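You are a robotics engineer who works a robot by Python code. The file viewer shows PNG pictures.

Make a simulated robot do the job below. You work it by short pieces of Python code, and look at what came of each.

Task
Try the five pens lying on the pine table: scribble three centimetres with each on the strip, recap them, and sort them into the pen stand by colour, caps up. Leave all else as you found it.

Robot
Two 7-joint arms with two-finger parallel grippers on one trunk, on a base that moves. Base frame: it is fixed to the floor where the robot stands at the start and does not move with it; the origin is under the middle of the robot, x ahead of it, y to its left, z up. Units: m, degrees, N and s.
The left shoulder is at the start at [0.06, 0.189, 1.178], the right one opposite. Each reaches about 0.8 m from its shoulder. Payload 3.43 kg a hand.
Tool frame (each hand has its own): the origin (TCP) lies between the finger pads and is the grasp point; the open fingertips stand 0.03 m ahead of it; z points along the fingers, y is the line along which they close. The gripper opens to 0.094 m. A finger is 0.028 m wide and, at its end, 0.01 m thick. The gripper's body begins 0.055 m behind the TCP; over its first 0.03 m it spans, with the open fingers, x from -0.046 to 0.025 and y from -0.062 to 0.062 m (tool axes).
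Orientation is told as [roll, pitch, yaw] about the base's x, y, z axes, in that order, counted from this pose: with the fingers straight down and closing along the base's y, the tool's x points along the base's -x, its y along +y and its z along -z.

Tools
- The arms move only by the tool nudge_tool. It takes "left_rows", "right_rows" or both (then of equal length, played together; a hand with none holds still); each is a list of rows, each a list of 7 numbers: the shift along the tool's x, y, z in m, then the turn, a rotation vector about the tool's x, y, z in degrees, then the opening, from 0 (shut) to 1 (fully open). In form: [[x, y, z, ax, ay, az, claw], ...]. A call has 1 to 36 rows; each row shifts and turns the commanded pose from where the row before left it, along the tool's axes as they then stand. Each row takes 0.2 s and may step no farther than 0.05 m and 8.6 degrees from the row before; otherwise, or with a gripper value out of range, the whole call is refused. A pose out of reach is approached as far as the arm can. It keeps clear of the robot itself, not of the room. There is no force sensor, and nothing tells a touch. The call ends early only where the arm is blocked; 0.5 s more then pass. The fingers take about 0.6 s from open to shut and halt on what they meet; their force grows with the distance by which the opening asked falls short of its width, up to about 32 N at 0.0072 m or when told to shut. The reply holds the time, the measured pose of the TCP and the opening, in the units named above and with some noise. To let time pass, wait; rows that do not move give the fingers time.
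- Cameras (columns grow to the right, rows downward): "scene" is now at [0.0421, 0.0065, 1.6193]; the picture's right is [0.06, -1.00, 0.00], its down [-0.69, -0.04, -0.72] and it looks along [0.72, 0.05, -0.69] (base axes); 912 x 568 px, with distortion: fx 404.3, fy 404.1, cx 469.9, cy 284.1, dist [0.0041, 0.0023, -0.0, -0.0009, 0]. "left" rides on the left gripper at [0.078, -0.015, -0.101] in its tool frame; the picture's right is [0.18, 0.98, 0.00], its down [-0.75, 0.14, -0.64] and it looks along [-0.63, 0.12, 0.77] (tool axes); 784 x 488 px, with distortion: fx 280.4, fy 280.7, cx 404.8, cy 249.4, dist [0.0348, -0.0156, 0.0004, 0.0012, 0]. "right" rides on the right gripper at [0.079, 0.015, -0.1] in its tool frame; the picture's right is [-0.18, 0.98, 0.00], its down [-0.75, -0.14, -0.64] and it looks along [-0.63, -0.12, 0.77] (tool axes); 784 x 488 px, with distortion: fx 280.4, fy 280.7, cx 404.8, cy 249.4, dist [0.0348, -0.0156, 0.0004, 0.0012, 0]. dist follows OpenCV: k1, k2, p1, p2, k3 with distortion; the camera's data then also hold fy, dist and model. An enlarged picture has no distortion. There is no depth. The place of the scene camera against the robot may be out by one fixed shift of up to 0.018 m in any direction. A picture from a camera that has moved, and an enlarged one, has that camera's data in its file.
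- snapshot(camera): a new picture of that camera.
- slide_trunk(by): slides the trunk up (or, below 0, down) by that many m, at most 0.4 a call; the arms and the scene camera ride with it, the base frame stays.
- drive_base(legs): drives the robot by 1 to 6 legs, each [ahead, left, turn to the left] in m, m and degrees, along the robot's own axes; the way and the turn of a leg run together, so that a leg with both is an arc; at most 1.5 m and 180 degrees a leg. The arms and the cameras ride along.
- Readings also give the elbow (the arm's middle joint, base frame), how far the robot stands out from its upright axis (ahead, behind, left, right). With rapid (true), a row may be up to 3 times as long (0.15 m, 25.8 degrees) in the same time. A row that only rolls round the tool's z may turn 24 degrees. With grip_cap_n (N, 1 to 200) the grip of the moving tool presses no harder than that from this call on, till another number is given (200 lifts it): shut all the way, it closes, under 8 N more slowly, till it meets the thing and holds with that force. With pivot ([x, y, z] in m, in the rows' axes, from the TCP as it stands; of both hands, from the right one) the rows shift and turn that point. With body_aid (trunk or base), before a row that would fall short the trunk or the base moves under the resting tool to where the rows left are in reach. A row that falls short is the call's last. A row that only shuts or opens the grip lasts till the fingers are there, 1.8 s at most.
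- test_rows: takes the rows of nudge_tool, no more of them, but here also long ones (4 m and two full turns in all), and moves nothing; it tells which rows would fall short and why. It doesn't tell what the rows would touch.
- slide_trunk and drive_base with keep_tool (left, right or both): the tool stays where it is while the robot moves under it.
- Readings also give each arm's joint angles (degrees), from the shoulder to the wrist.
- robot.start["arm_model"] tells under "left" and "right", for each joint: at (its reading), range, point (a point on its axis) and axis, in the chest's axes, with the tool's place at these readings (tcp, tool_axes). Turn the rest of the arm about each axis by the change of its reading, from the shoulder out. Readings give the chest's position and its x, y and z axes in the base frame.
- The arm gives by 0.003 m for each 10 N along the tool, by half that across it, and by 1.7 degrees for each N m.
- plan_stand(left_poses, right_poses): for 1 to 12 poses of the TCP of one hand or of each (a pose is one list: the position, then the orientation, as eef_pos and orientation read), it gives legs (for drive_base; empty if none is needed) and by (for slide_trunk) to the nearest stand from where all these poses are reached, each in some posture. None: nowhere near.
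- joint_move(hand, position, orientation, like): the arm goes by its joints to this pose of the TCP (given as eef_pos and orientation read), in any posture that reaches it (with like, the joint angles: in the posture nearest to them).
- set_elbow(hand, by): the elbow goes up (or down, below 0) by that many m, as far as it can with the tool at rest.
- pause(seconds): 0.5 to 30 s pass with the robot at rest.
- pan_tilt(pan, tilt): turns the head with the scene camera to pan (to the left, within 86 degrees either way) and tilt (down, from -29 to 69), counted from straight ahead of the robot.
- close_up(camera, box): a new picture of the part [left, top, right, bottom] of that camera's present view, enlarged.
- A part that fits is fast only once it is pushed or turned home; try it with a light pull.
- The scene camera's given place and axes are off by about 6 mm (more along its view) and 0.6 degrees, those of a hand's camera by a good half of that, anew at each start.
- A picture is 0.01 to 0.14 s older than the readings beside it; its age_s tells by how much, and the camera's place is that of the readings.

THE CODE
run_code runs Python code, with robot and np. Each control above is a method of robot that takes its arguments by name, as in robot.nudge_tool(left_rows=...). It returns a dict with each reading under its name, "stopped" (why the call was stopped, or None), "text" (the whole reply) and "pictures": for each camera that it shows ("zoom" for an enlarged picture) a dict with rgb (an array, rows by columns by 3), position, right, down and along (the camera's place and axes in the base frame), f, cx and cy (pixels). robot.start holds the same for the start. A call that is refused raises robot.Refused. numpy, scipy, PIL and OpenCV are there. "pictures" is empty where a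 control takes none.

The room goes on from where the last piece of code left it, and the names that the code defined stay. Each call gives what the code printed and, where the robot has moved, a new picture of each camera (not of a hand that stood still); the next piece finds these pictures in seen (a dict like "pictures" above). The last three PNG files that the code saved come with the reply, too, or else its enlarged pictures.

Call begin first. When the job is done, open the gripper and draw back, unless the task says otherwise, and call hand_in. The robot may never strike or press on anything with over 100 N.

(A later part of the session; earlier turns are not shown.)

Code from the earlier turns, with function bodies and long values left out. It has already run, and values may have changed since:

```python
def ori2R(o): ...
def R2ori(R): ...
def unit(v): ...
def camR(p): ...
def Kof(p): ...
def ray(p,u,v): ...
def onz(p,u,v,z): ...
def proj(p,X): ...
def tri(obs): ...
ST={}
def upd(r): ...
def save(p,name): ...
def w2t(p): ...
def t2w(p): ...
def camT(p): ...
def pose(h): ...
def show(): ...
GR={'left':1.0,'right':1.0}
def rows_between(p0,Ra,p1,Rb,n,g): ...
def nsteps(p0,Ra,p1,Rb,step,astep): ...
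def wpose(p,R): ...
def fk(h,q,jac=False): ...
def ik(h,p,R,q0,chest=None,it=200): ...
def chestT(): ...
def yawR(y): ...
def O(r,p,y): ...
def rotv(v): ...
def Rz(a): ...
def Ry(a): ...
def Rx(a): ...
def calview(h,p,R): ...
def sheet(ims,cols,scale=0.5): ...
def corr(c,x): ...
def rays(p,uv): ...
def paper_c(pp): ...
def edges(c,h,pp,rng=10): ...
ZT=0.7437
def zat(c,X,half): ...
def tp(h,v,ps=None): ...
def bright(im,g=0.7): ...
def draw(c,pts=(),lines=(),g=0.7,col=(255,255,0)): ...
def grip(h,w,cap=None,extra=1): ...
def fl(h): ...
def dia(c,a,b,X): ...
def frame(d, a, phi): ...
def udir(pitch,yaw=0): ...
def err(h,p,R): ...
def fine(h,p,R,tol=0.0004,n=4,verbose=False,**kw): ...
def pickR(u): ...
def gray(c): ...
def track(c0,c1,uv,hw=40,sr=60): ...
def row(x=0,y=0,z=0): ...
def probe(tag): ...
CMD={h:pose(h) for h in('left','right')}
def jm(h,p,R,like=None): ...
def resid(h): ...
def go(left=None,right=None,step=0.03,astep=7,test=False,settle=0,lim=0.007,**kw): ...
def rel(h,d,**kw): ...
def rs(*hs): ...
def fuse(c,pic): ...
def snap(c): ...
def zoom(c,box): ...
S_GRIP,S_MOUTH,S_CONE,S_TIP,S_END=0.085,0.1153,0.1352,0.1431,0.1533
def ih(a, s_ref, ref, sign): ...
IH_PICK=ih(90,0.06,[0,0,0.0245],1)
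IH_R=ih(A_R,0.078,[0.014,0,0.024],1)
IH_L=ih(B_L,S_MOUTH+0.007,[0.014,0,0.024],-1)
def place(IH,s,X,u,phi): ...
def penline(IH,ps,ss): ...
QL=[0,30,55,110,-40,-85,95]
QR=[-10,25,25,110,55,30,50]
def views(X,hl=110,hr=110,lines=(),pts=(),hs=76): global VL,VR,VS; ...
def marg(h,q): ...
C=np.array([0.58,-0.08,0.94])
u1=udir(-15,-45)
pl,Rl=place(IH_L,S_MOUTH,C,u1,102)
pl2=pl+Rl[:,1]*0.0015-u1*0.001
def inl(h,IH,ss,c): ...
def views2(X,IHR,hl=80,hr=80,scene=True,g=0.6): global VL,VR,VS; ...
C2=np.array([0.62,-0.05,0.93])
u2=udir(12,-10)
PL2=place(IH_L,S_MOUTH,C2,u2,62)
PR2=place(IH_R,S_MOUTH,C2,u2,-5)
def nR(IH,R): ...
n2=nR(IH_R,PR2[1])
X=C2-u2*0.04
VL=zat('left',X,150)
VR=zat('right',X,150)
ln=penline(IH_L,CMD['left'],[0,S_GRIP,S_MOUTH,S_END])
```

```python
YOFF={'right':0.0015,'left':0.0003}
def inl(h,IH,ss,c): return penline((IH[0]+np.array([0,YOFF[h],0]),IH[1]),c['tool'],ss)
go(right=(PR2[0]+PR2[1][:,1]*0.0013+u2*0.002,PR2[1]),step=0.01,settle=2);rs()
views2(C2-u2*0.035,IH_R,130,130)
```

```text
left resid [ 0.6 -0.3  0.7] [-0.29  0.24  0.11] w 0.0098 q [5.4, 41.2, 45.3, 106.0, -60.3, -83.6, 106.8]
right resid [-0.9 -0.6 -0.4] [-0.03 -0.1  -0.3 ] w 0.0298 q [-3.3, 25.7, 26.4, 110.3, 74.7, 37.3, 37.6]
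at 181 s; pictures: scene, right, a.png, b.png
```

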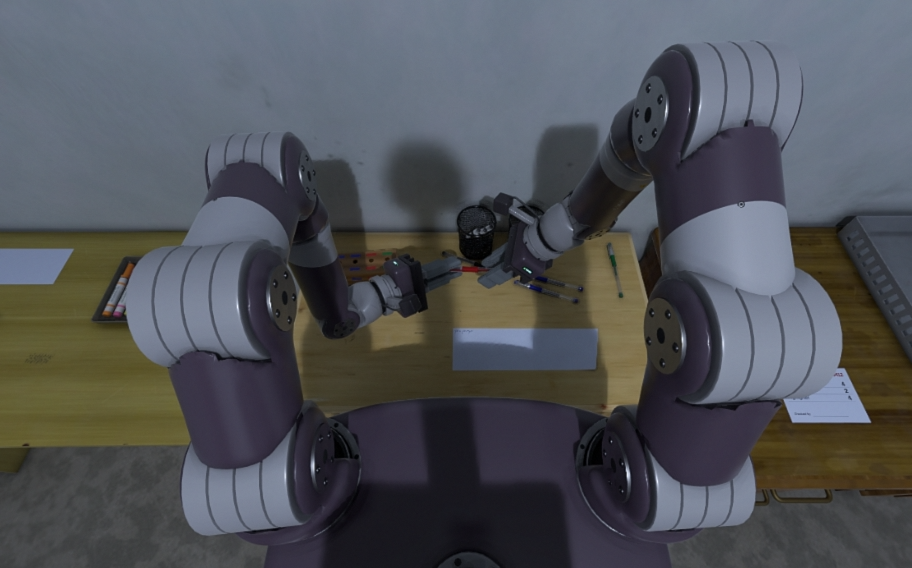

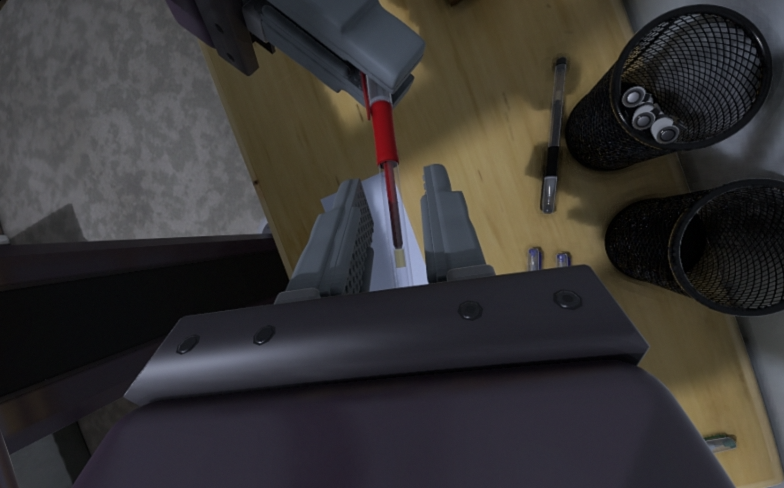

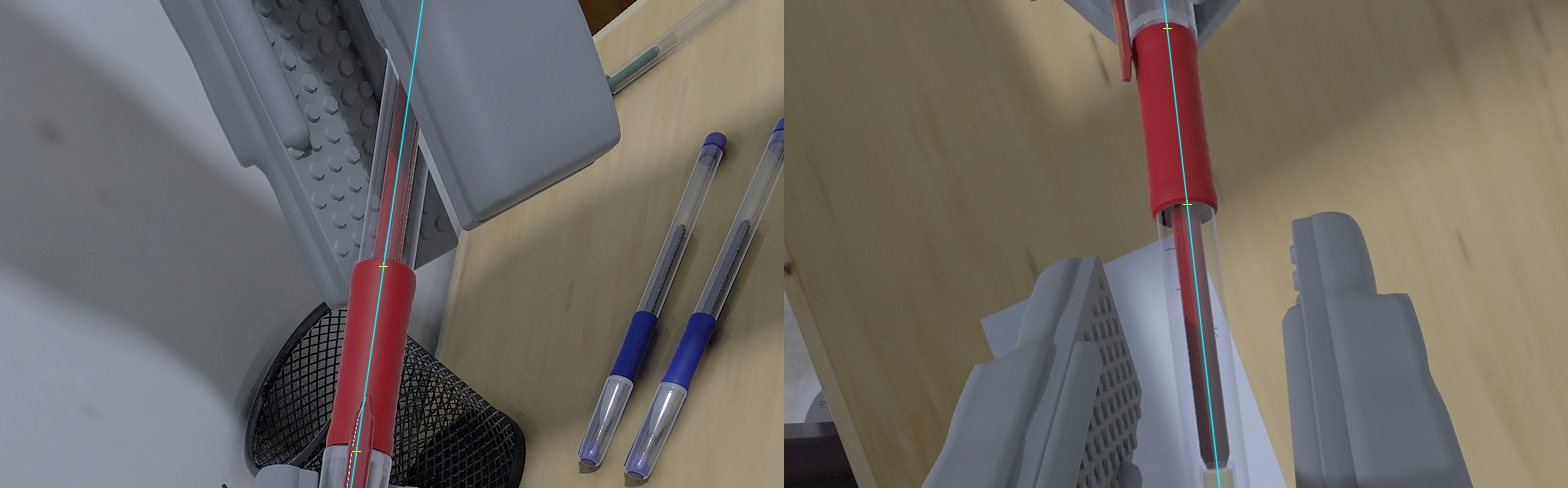

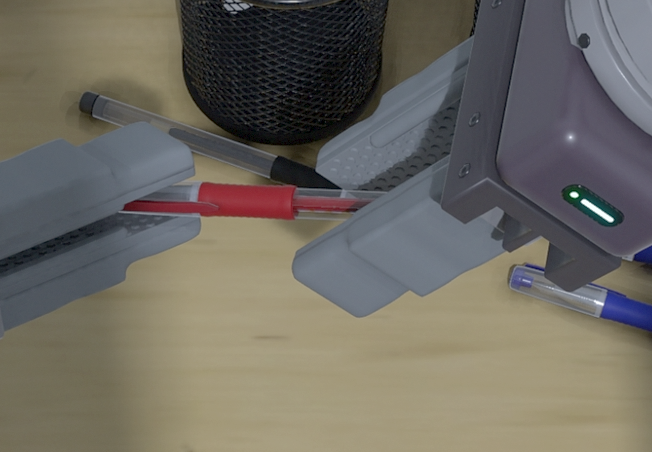

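```python
grip('right',0,cap=12);grip('right',0,cap=200);rs()
HOME=dict(CMD)
BL=[330,90,490,190];BR=[300,40,460,140]
L0=zoom('left',BL);R0_=zoom('right',BR)
for k in range(1,5):
    go(right=(HOME['right'][0]-u2*0.003*k,None),step=0.0015,settle=1,lim=0.012);print(k,'along',[round(float(resid(h)[0]@u2),1) for h in('left','right')],ST['left_grip_width'],ST['right_grip_width'])
L1=zoom('left',BL);R1_=zoom('right',BR)
save(sheet([draw(c,g=0.6) for c in(L0,R0_,L1,R1_)],2,0.8),'a.png')
```

```text
left resid [ 0.5 -0.1  0.5] [-0.09  0.14 -0.03] w 0.0098 q [5.4, 41.2, 45.3, 106.1, -60.3, -83.5, 106.8]
right resid [-0.9 -0.1 -0.6] [-0.16  0.18 -0.02] w 0.0122 q [-3.4, 25.8, 26.3, 110.3, 74.5, 37.3, 38.1]
1 along [-1.4, 1.7] 0.0098 0.0122
2 along [-0.3, -0.9] 0.0098 0.0122
3 along [-0.4, 0.1] 0.0098 0.0122
4 along [-0.4, 0.7] 0.0098 0.0122
at 187 s; pictures: scene, right, a.png
```

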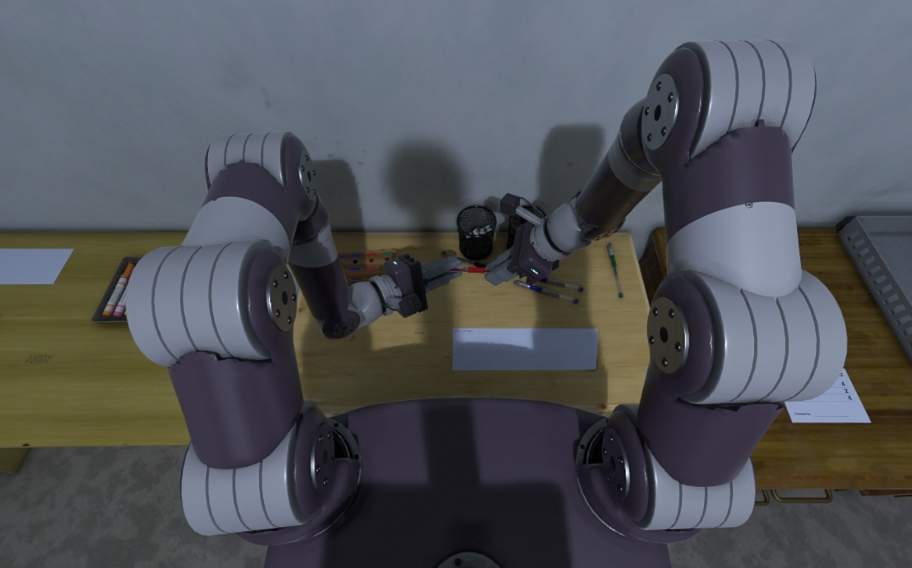

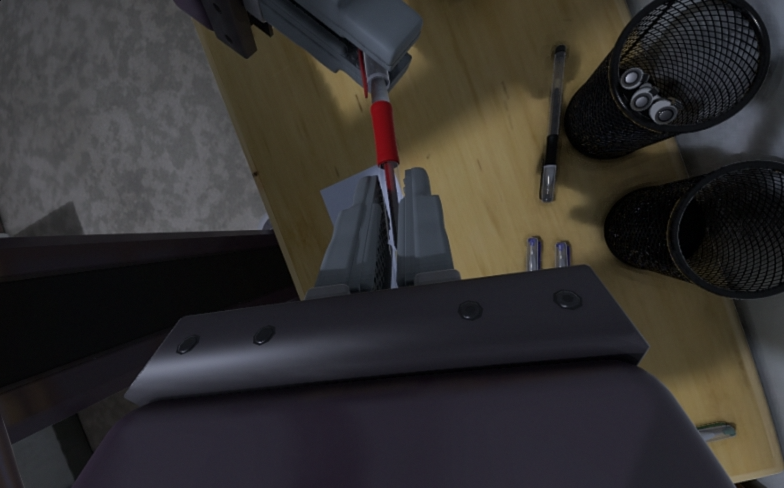

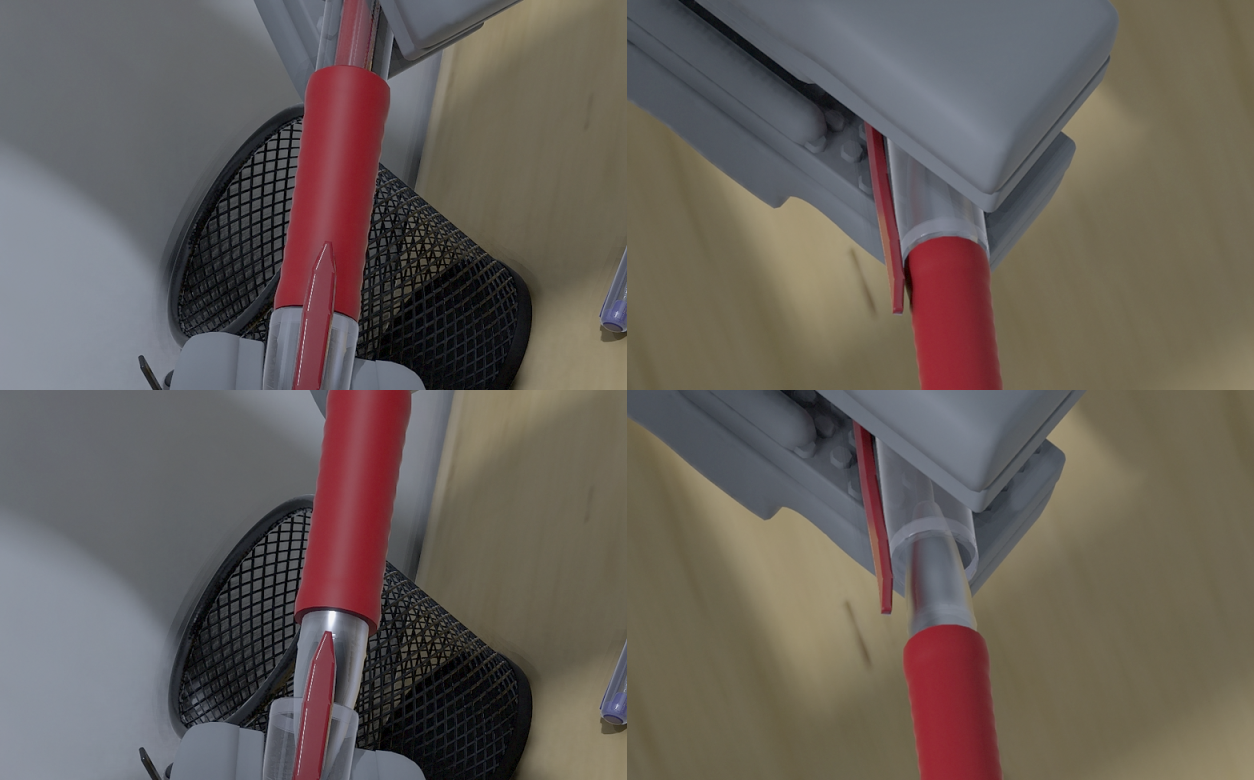

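```python
ims=[]
for k in(-6,-2,0,2,4,6):
    go(right=(HOME['right'][0]+u2*0.001*k,None),step=0.002,settle=1,lim=0.012);print(k,'along',[round(float(resid(h)[0]@u2),1) for h in('left','right')],ST['left_grip_width'],ST['right_grip_width'])
    ims.append(draw(zoom('left',[345,130,475,211]),g=0.6)[:,250:560])
go(right=(HOME['right'][0],None),step=0.002,settle=1,lim=0.012);ims.append(draw(zoom('left',[345,130,475,211]),g=0.6)[:,250:560])
save(sheet(ims,7,0.7),'a.png');rs()
```

```text
-6 along [-0.4, 1.2] 0.0098 0.0122
-2 along [-0.3, 1.5] 0.0098 0.0122
0 along [-0.2, 0.5] 0.0098 0.0122
2 along [0.2, -0.3] 0.0098 0.0122
4 along [1.4, -0.6] 0.0098 0.0122
6 along [2.3, -3.0] 0.0098 0.0122
left resid [ 1.2 -0.5 -0.4] [0.11 0.18 0.08] w 0.0098 q [5.4, 41.1, 45.3, 106.1, -60.2, -83.4, 106.7]
right resid [-0.6  0.8 -0.2] [-0.05  0.24 -0.06] w 0.0122 q [-3.4, 25.9, 26.6, 110.1, 74.6, 37.3, 37.9]
at 192 s; pictures: scene, right, a.png
```

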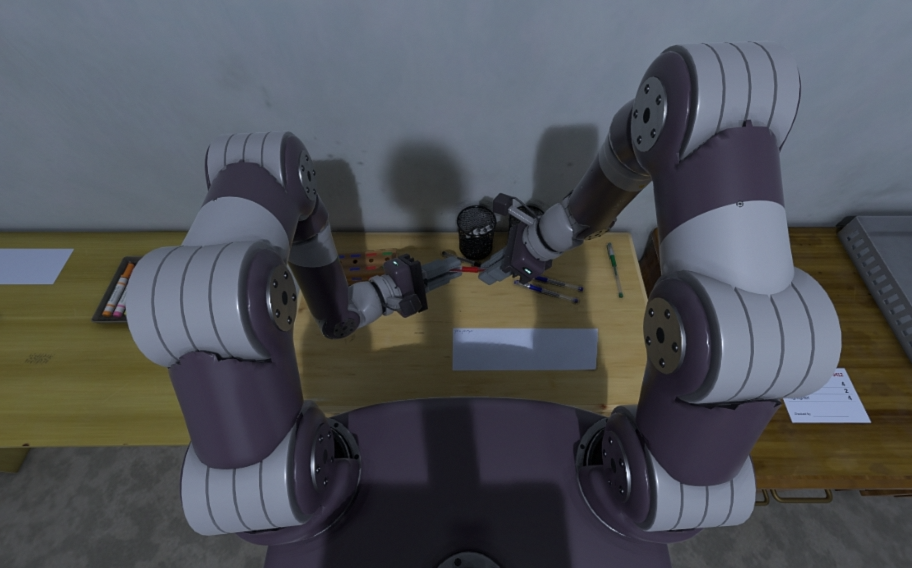

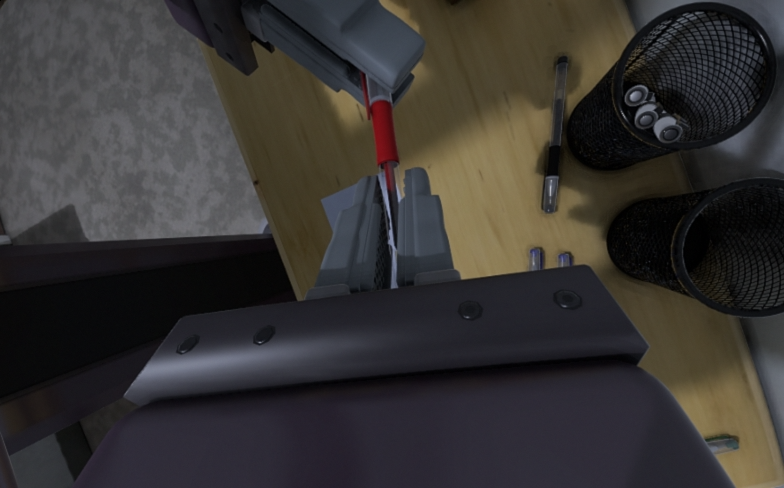

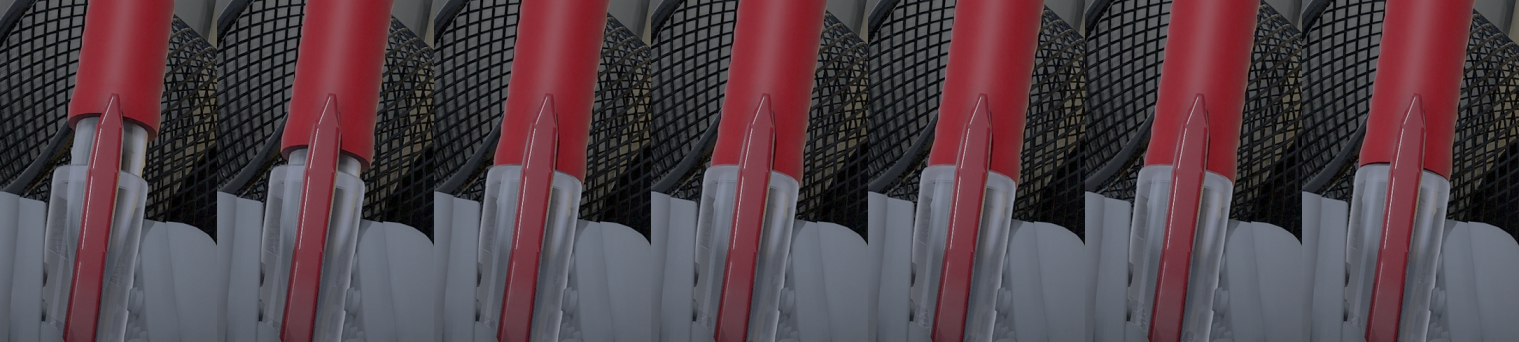

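```python
ims=[]
go(right=(HOME['right'][0]-u2*0.002,None),step=0.002,settle=2,lim=0.012);ims.append(draw(zoom('left',[345,130,475,211]),g=0.6)[:,250:560])
print('along',[round(float(resid(h)[0]@u2),1) for h in('left','right')])
go(right=(HOME['right'][0],None),step=0.002,settle=1,lim=0.012);ims.append(draw(zoom('left',[345,130,475,211]),g=0.6)[:,250:560])
grip('right',0.026);ims.append(draw(zoom('left',[345,130,475,211]),g=0.6)[:,250:560])
save(sheet(ims,3,0.7),'c.png')
A_R=45;IH_R=ih(A_R,0.066,[0.012,0,0.003],1)
PR2=place(IH_R,S_MOUTH,C2,u2,-5)
go(right=(PR2[0]+PR2[1][:,1]*0.0013+u2*0.002,PR2[1]),step=0.005,settle=2);rs()
views2(C2-u2*0.04,IH_R,130,130)
```

```text
along [-1.1, 1.5]
left resid [ 0.6 -0.4 -0. ] [-0.23  0.16  0.21] w 0.0098 q [5.4, 41.2, 45.3, 106.0, -60.3, -83.6, 106.8]
right resid [-1.4  0.8 -0.6] [ 0.03 -0.2   0.08] w 0.0257 q [-5.0, 27.3, 26.7, 109.2, 74.1, 34.4, 38.9]
at 195 s; pictures: scene, right, c.png, a.png, b.png
```

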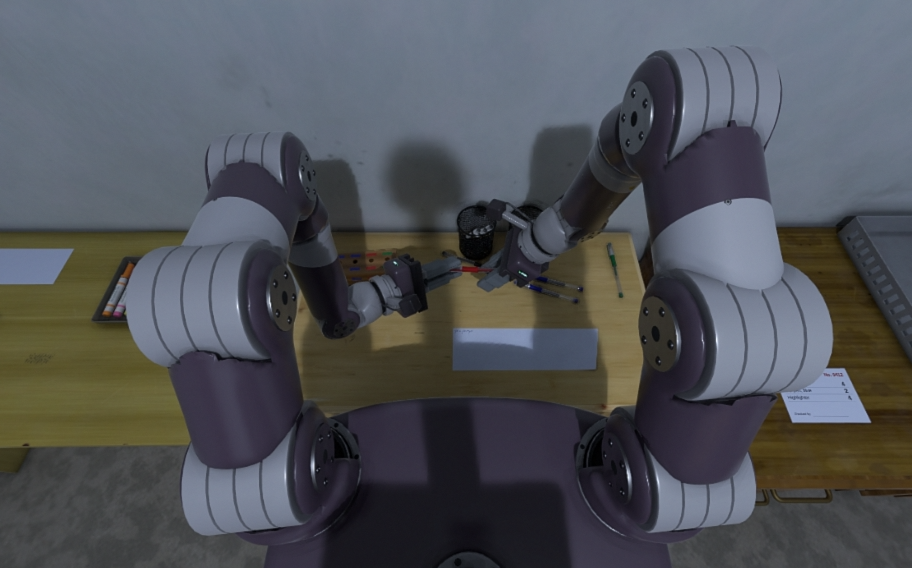

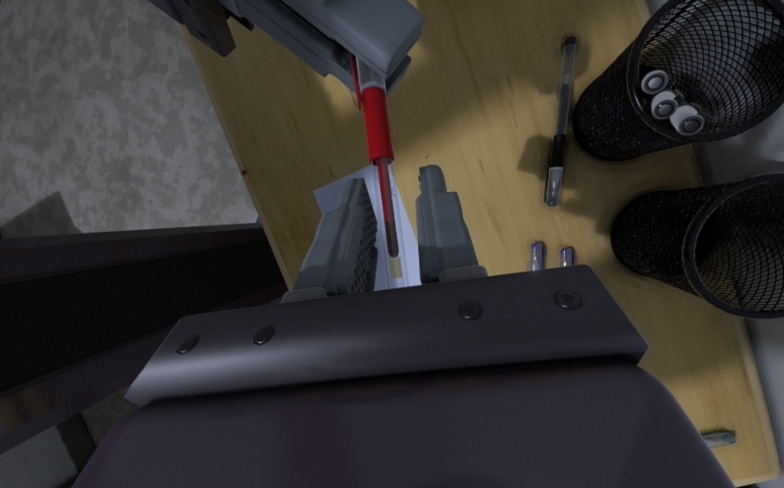

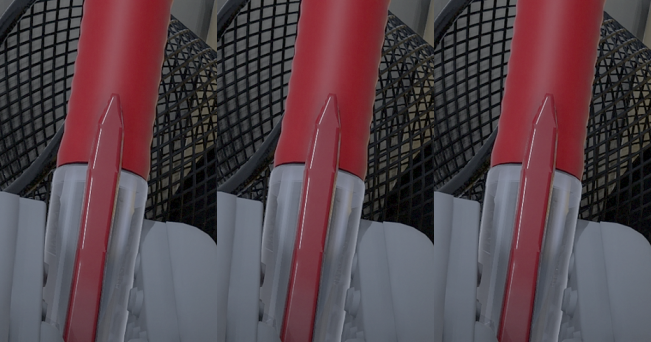

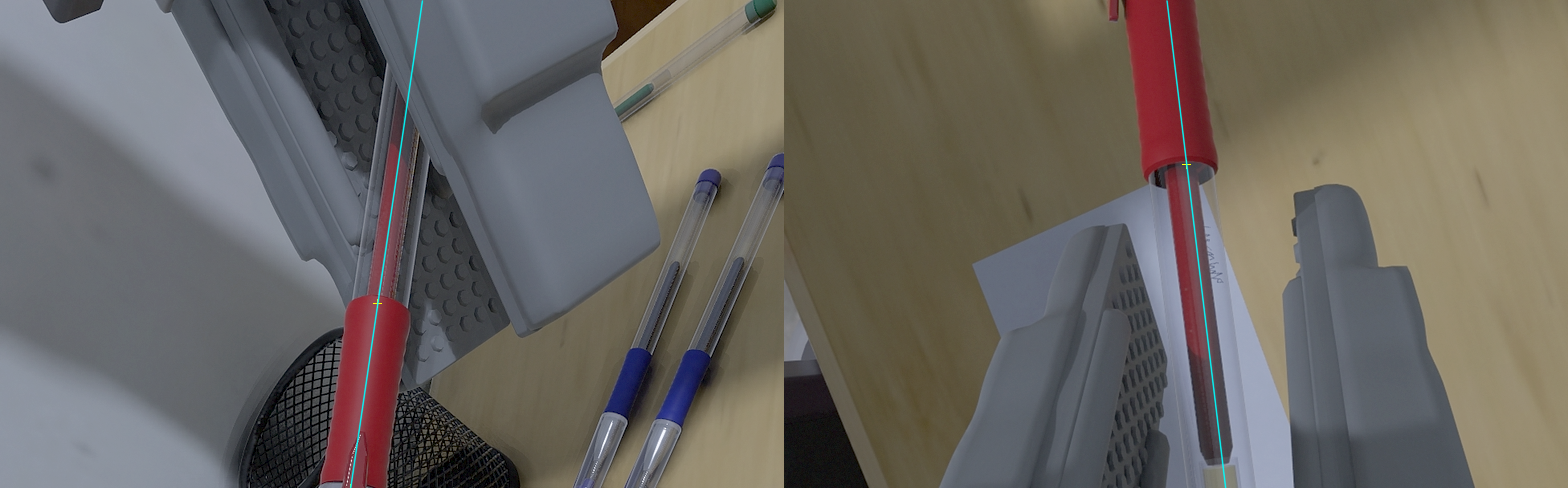

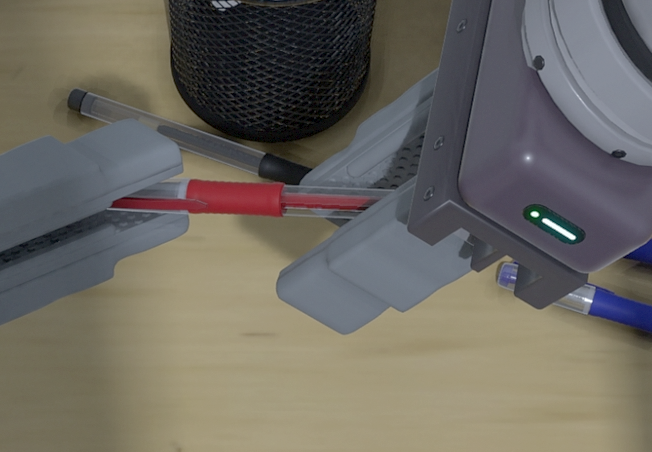

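```python
grip('right',0,cap=12);grip('right',0,cap=200);rs()
HOME=dict(CMD)
BL=[330,90,490,190];BR=[290,20,450,120]
L0=zoom('left',BL);R0_=zoom('right',BR)
go(right=(HOME['right'][0]-u2*0.010,None),step=0.0015,lim=0.012)
go(right=(HOME['right'][0]-u2*0.040,None),step=0.005,settle=2);rs()
L1=zoom('left',BL);R1_=zoom('right',BR)
save(sheet([draw(L0,inl('left',IH_L,[S_GRIP,S_MOUTH],L0),g=0.6),draw(R0_,inl('right',IH_R,[S_GRIP,S_MOUTH,S_TIP],R0_),g=0.6),draw(L1,inl('left',IH_L,[S_GRIP,S_MOUTH],L1),g=0.6),draw(R1_,inl('right',IH_R,[S_GRIP,S_MOUTH,S_TIP],R1_),g=0.6)],2,1),'a.png')
```

```text
left resid [ 1.1 -0.4 -0. ] [-0.29  0.24  0.21] w 0.0098 q [5.3, 41.2, 45.3, 106.0, -60.1, -83.6, 106.9]
right resid [-1.1  1.1 -0.6] [0.21 0.1  0.2 ] w 0.0125 q [-5.1, 27.5, 26.5, 109.2, 73.7, 34.4, 39.5]
left resid [ 0.6 -0.5 -0. ] [-0.29  0.1   0.26] w 0.0098 q [5.4, 41.2, 45.2, 106.0, -60.3, -83.6, 106.8]
right resid [ 0.2  0.1 -2. ] [ 0.09  0.04 -0.05] w 0.0125 q [1.4, 25.3, 26.4, 111.8, 68.9, 36.1, 37.8]
at 201 s; pictures: scene, right, a.png
```

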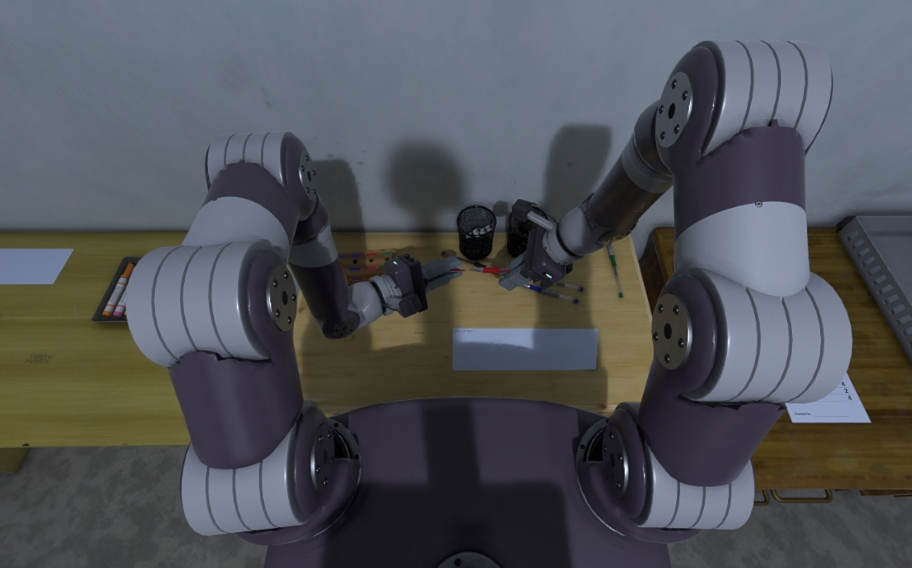

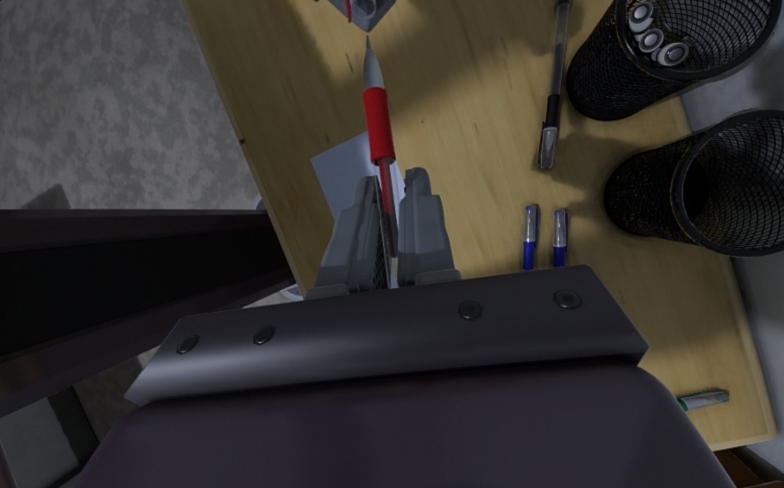

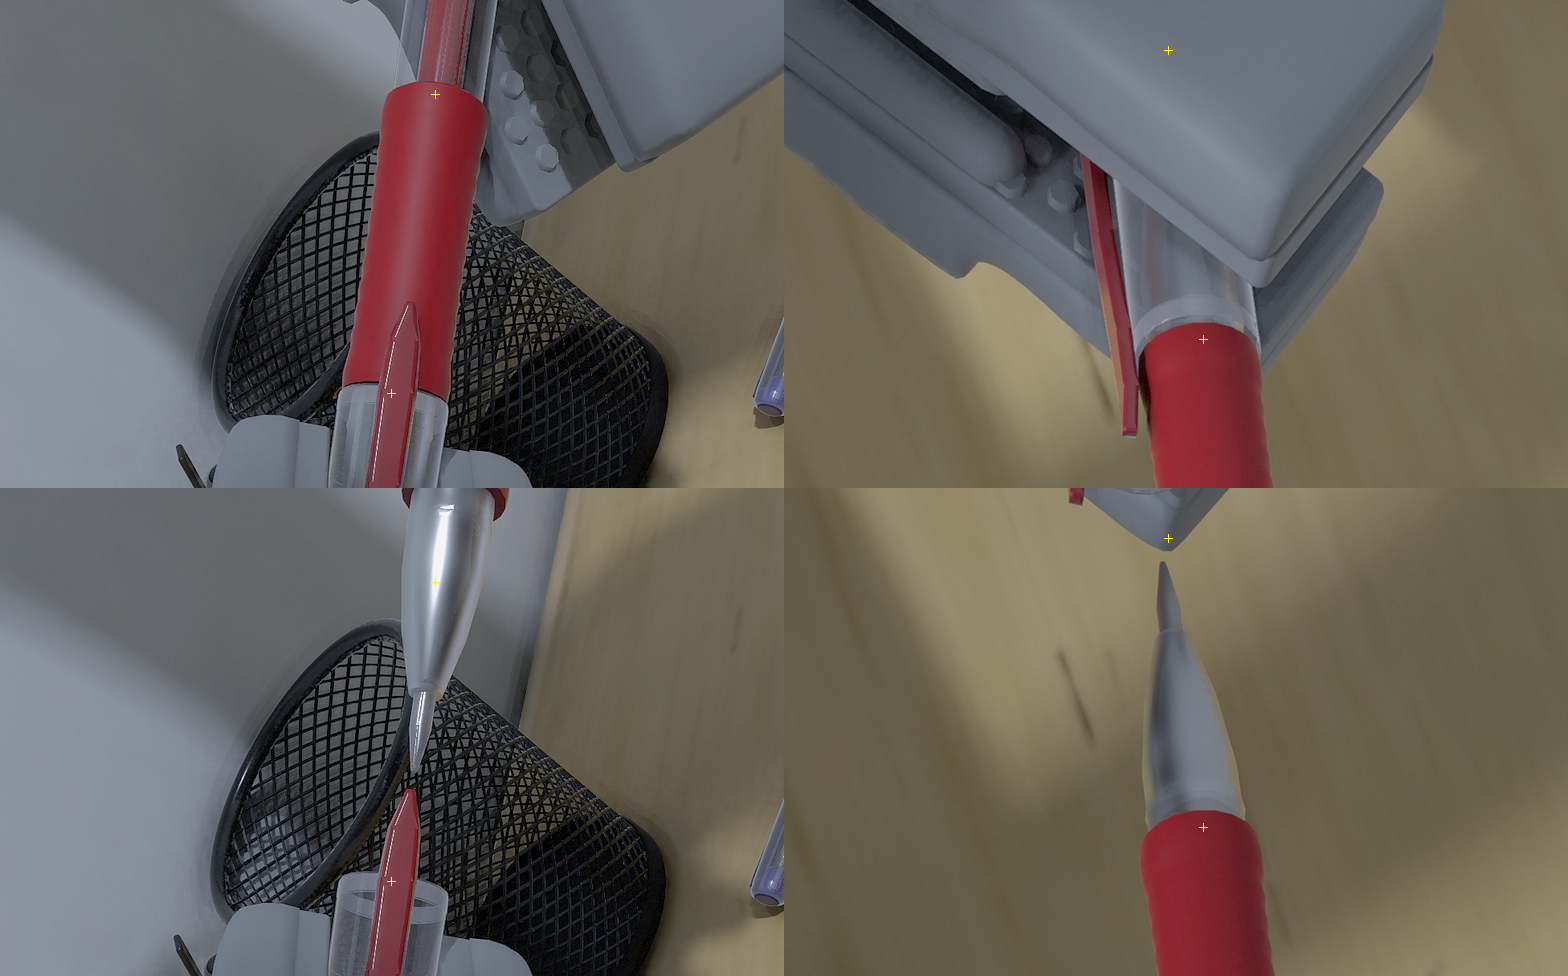

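```python
X,e=tri([(L1,413,285),(R1_,379,74)]);pt,Rt=R1_['tool'];TIP=Rt.T@(X-pt);print('tip',X,e,TIP,'nominal',IH_R[0]+IH_R[1]*S_TIP)
REF={'L':L1,'R':R1_}
for el,yw,ph in((55,-10,-15),(52,0,-15),(55,20,-25),(50,20,-20),(55,-30,-10)):
    R=frame(udir(el,yw),A_R,ph);print(el,yw,ph,[ik('right',np.array([x,y,ZT])-R@TIP,R,[-10,30,30,110,0,20,110])[0].round() for x,y in((0.565,-0.13),(0.525,-0.24))])
RW=frame(udir(52,5),A_R,-20)
def tipat(X): return (np.array(X,float)-RW@TIP,RW)
go(right=(HOME['right'][0]-u2*0.09,None))
W0=np.array([0.565,-0.20,ZT])
go(right=tipat(W0+[0,0,0.09]));go(right=tipat(W0+[0,0,0.008]),step=0.02,settle=2);rs()
def wviews(W,hl=66,hr=66):
    global VL,VR
    VL=zat('left',W,hl);VR=zat('right',W,hr)
    return [draw(VL,g=0.7),draw(VR,g=0.7)]
save(sheet(wviews(W0),2,1),'a.png')
```

```text
tip [ 0.6199 -0.0625  0.931 ] [0.0004 0.0004] [0.0646 0.0006 0.0553] nominal [0.0665 0.     0.0575]
55 -10 -15 [array([-16.,  42.,  34.,  97.,  -9.,  21., 137.]), array([  4.,  24.,  60.,  90., -24.,  18., 133.])]
52 0 -15 [array([-14.,  43.,  32.,  97.,  -9.,  19., 125.]), array([  5.,  27.,  58.,  91., -24.,  16., 121.])]
55 20 -25 [array([-17.,  52.,  22.,  95., -15.,  30., 121.]), array([ -0.,  34.,  48.,  91., -30.,  24., 120.])]
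50 20 -20 [array([-14.,  50.,  24.,  96., -11.,  24., 110.]), array([  3.,  35.,  46.,  93., -26.,  19., 108.])]
55 -30 -10 [array([-17.,  39.,  37.,  99.,  -4.,  16., 149.]), array([  4.,  19.,  66.,  91., -21.,  15., 145.])]
left resid [ 0.3 -0.5  0.1] [-0.23  0.16  0.01] w 0.0098 q [5.4, 41.1, 45.3, 106.1, -60.3, -83.6, 106.8]
right resid [ 0.9  0.8 -0.6] [ 0.1  -0.11  0.07] w 0.0125 q [-2.5, 49.3, 19.3, 105.6, -16.0, 20.2, 118.9]
at 205 s; pictures: scene, right, a.png
```

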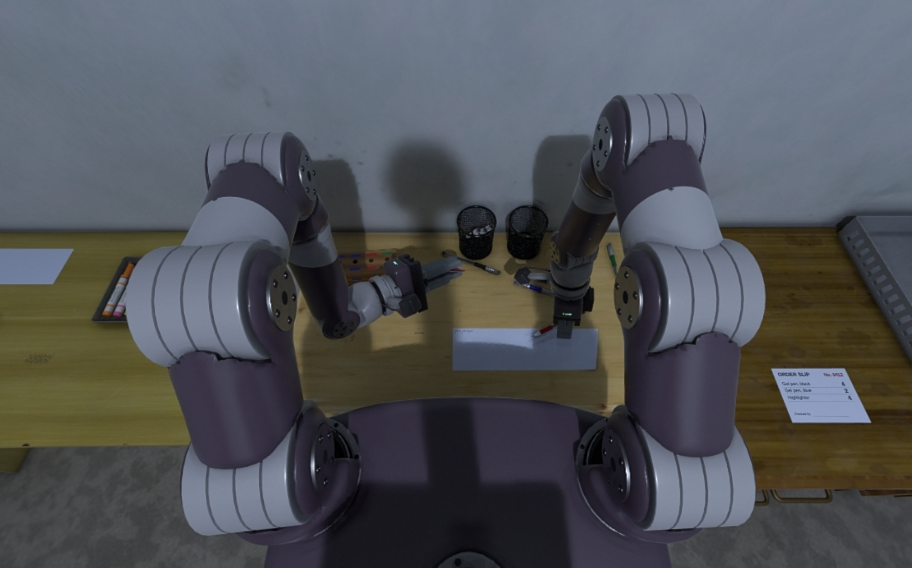

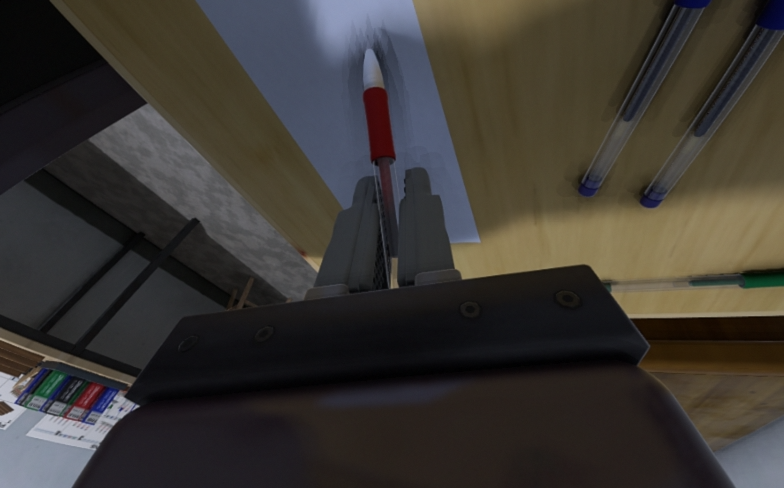

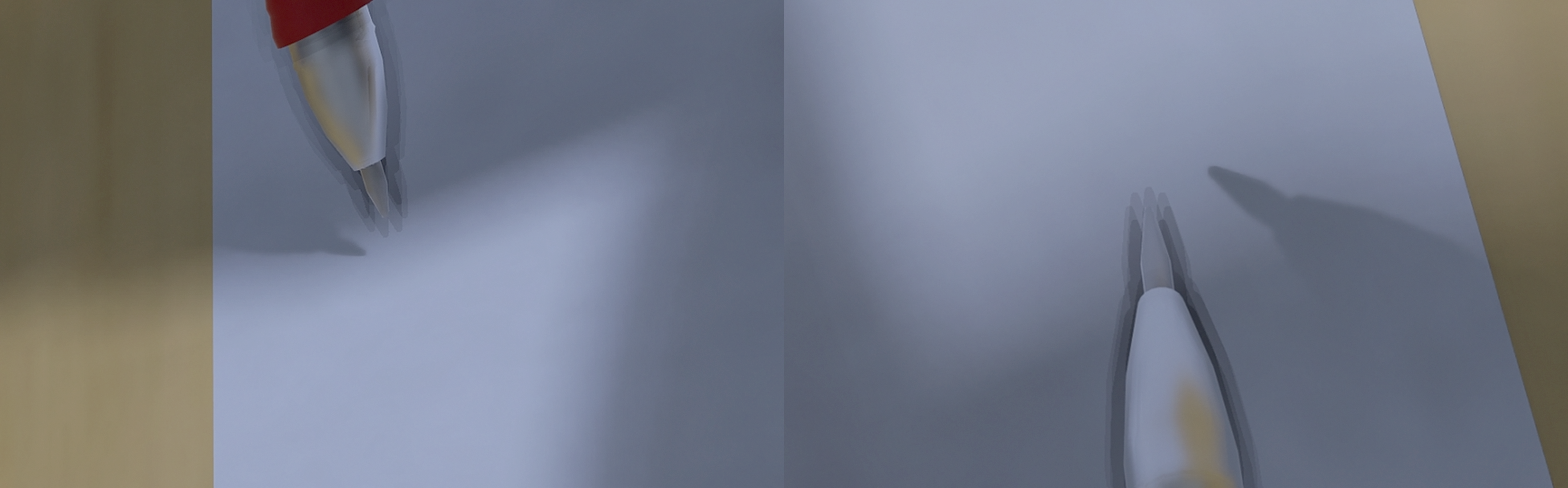

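```python
BT=[302,0,434,82]
ims=[draw(zoom('right',BT),g=0.7)[60:330,280:560]]
for hgt in(4,2,0.5):
    go(right=tipat(W0+[0,0,hgt*1e-3]),step=0.002,settle=2);print(hgt,resid('right')[0].round(1))
    ims.append(draw(zoom('right',BT),g=0.7)[60:330,280:560])
save(sheet(ims,4,1.3),'a.png')
```

```text
4 [-0.3  0.3 -0.6]
2 [ 0.3 -0.1  0.1]
0.5 [ 0.3 -0.2  1.4]
at 208 s; pictures: scene, right, a.png
```

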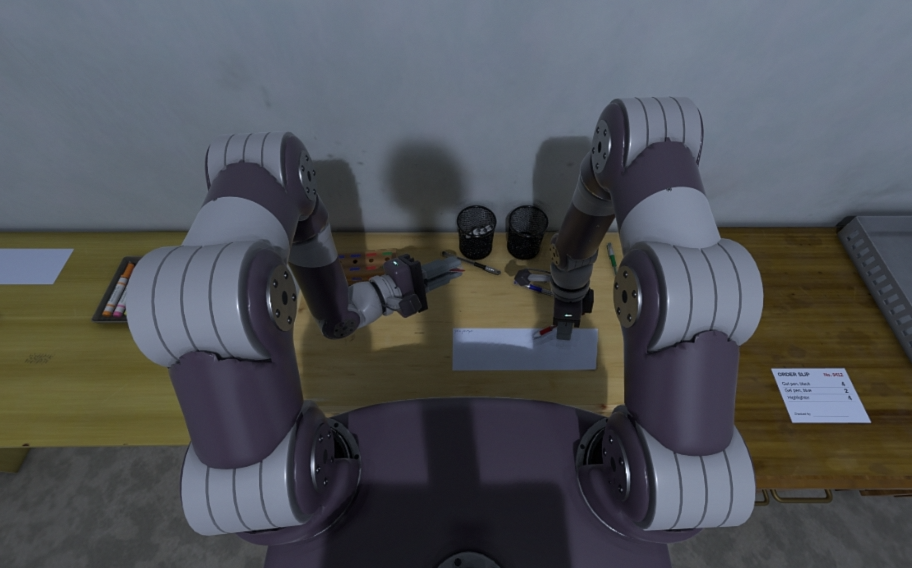

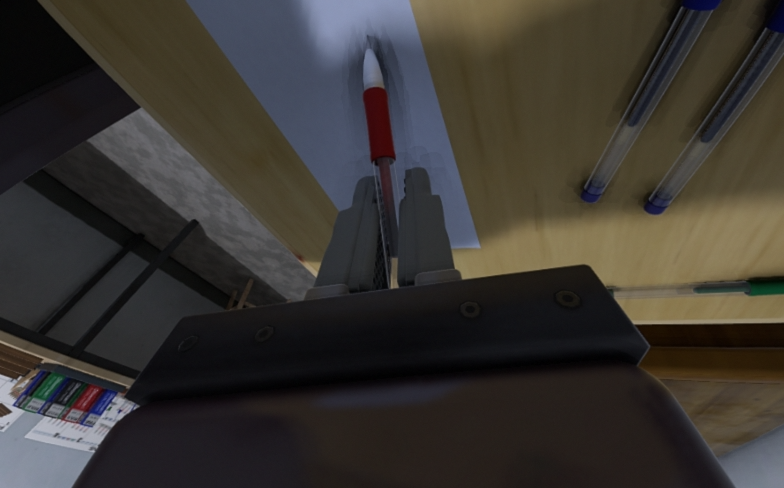

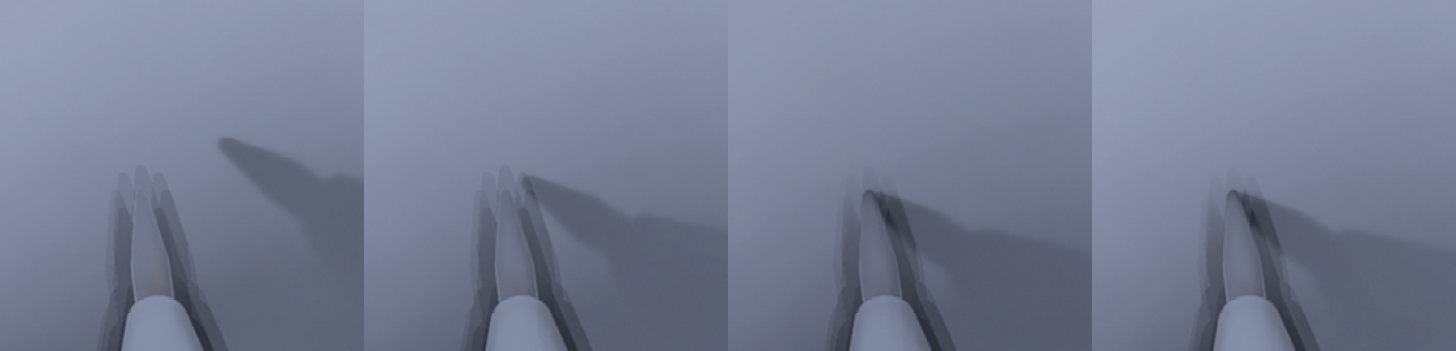

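```python
def path(h,pts):
    p,R=CMD[h];rows=[]
    for q in pts:
        rows.append([*map(float,R.T@(np.array(q)-p)),0,0,0,GR[h]]);p=np.array(q)
    r=upd(robot.nudge_tool(**{h+'_rows':rows}));CMD[h]=(p,R);return r
def scribble(W,hgt,L=0.036):
    n=12;pts=[tipat(W+[0,0,hgt])[0]]*2
    for i in range(1,n+1): pts.append(tipat(W+[0.002*np.sin(i*np.pi/3),-L*i/n,hgt])[0])
    pts+=[pts[-1]]*2
    path('right',pts);print('end of stroke',resid('right')[0].round(1))
    rel('right',[0,0,0.012],step=0.004)
scribble(W0,0.0012)
go(right=tipat(W0+[0,-0.05,0.02]),settle=1)
ims=wviews(W0+[0,-0.018,0],90,100);save(sheet(ims,2,1),'a.png')
c=zoom('right',BR);print('tip px',track(REF['R'],c,(390,150),hw=70,sr=30))
```

```text
end of stroke [1.1 0.6 0.6]
tip px (array([371.461, 120.   ]), 0.22156813740730286)
at 213 s; pictures: scene, right, a.png
```

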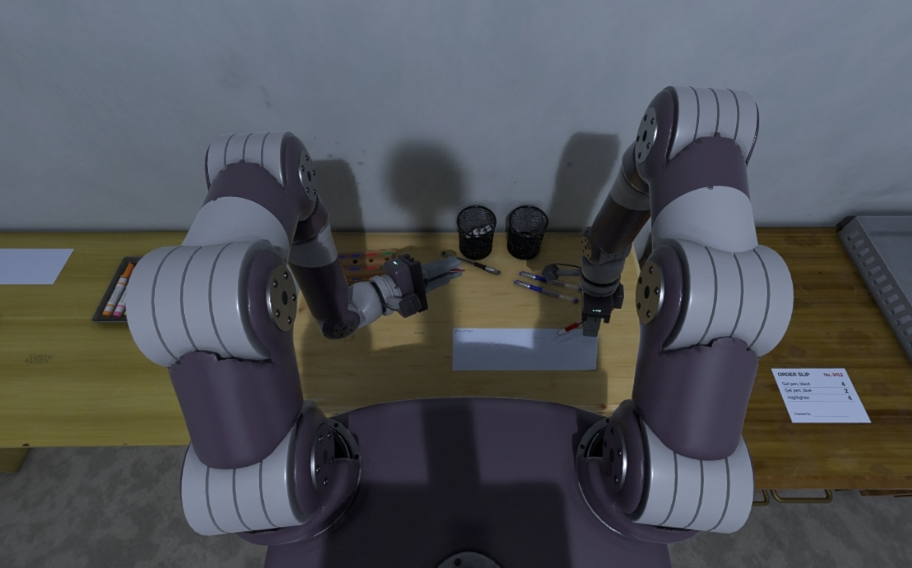

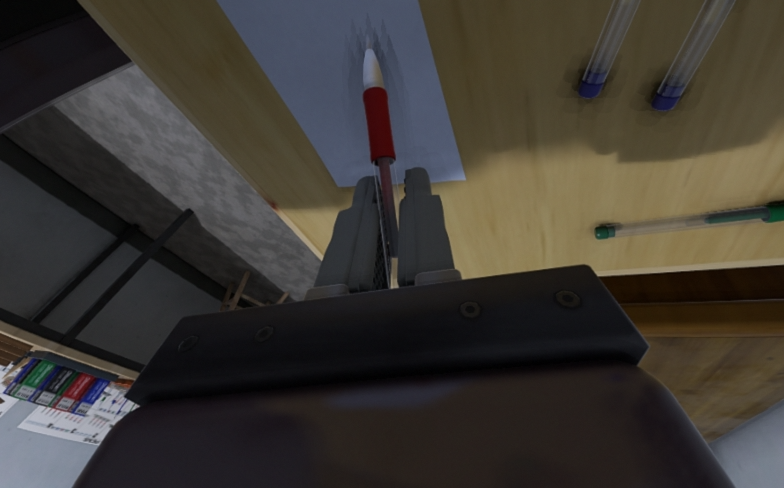

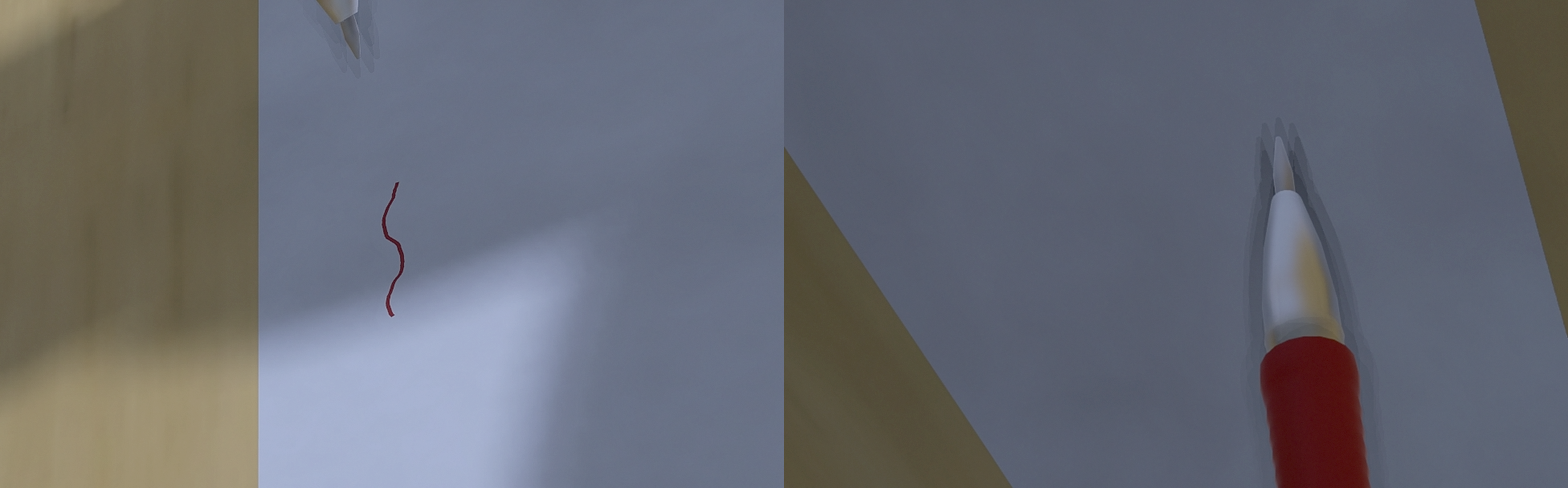

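```python
P=np.array([onz(VL,*uv,ZT) for uv in[(391,316),(388,302),(393,284),(402,266),(399,246),(386,236),(385,216),(394,197),(398,183)]])
print('ends',P[0],P[-1],'extent',np.linalg.norm(P[0]-P[-1]),'path',np.linalg.norm(np.diff(P,axis=0),axis=1).sum())
go(right=tipat(W0+[0,-0.03,0.10]))
go(right=(HOME['right'][0]-u2*0.09,HOME['right'][1]))
go(right=(HOME['right'][0]-u2*0.040,None),step=0.015,settle=2);rs()
L2=zoom('left',BL);R2=zoom('right',BR)
save(sheet([draw(c,g=0.6)[:,230:560] for c in(L1,L2,R1_,R2)],4,1),'a.png')
```

```text
ends [ 0.5643 -0.2013  0.7437] [ 0.5627 -0.2336  0.7437] extent 0.03229648423054477 path 0.03342975198298696
left resid [ 0.4 -0.6  0.1] [-0.29  0.11  0.06] w 0.0098 q [5.4, 41.2, 45.3, 106.0, -60.4, -83.6, 106.8]
right resid [0.7 1.3 0.1] [ 0.05 -0.12 -0.16] w 0.0125 q [1.2, 24.9, 26.7, 111.7, 69.3, 35.9, 37.9]
at 217 s; pictures: scene, right, a.png
```

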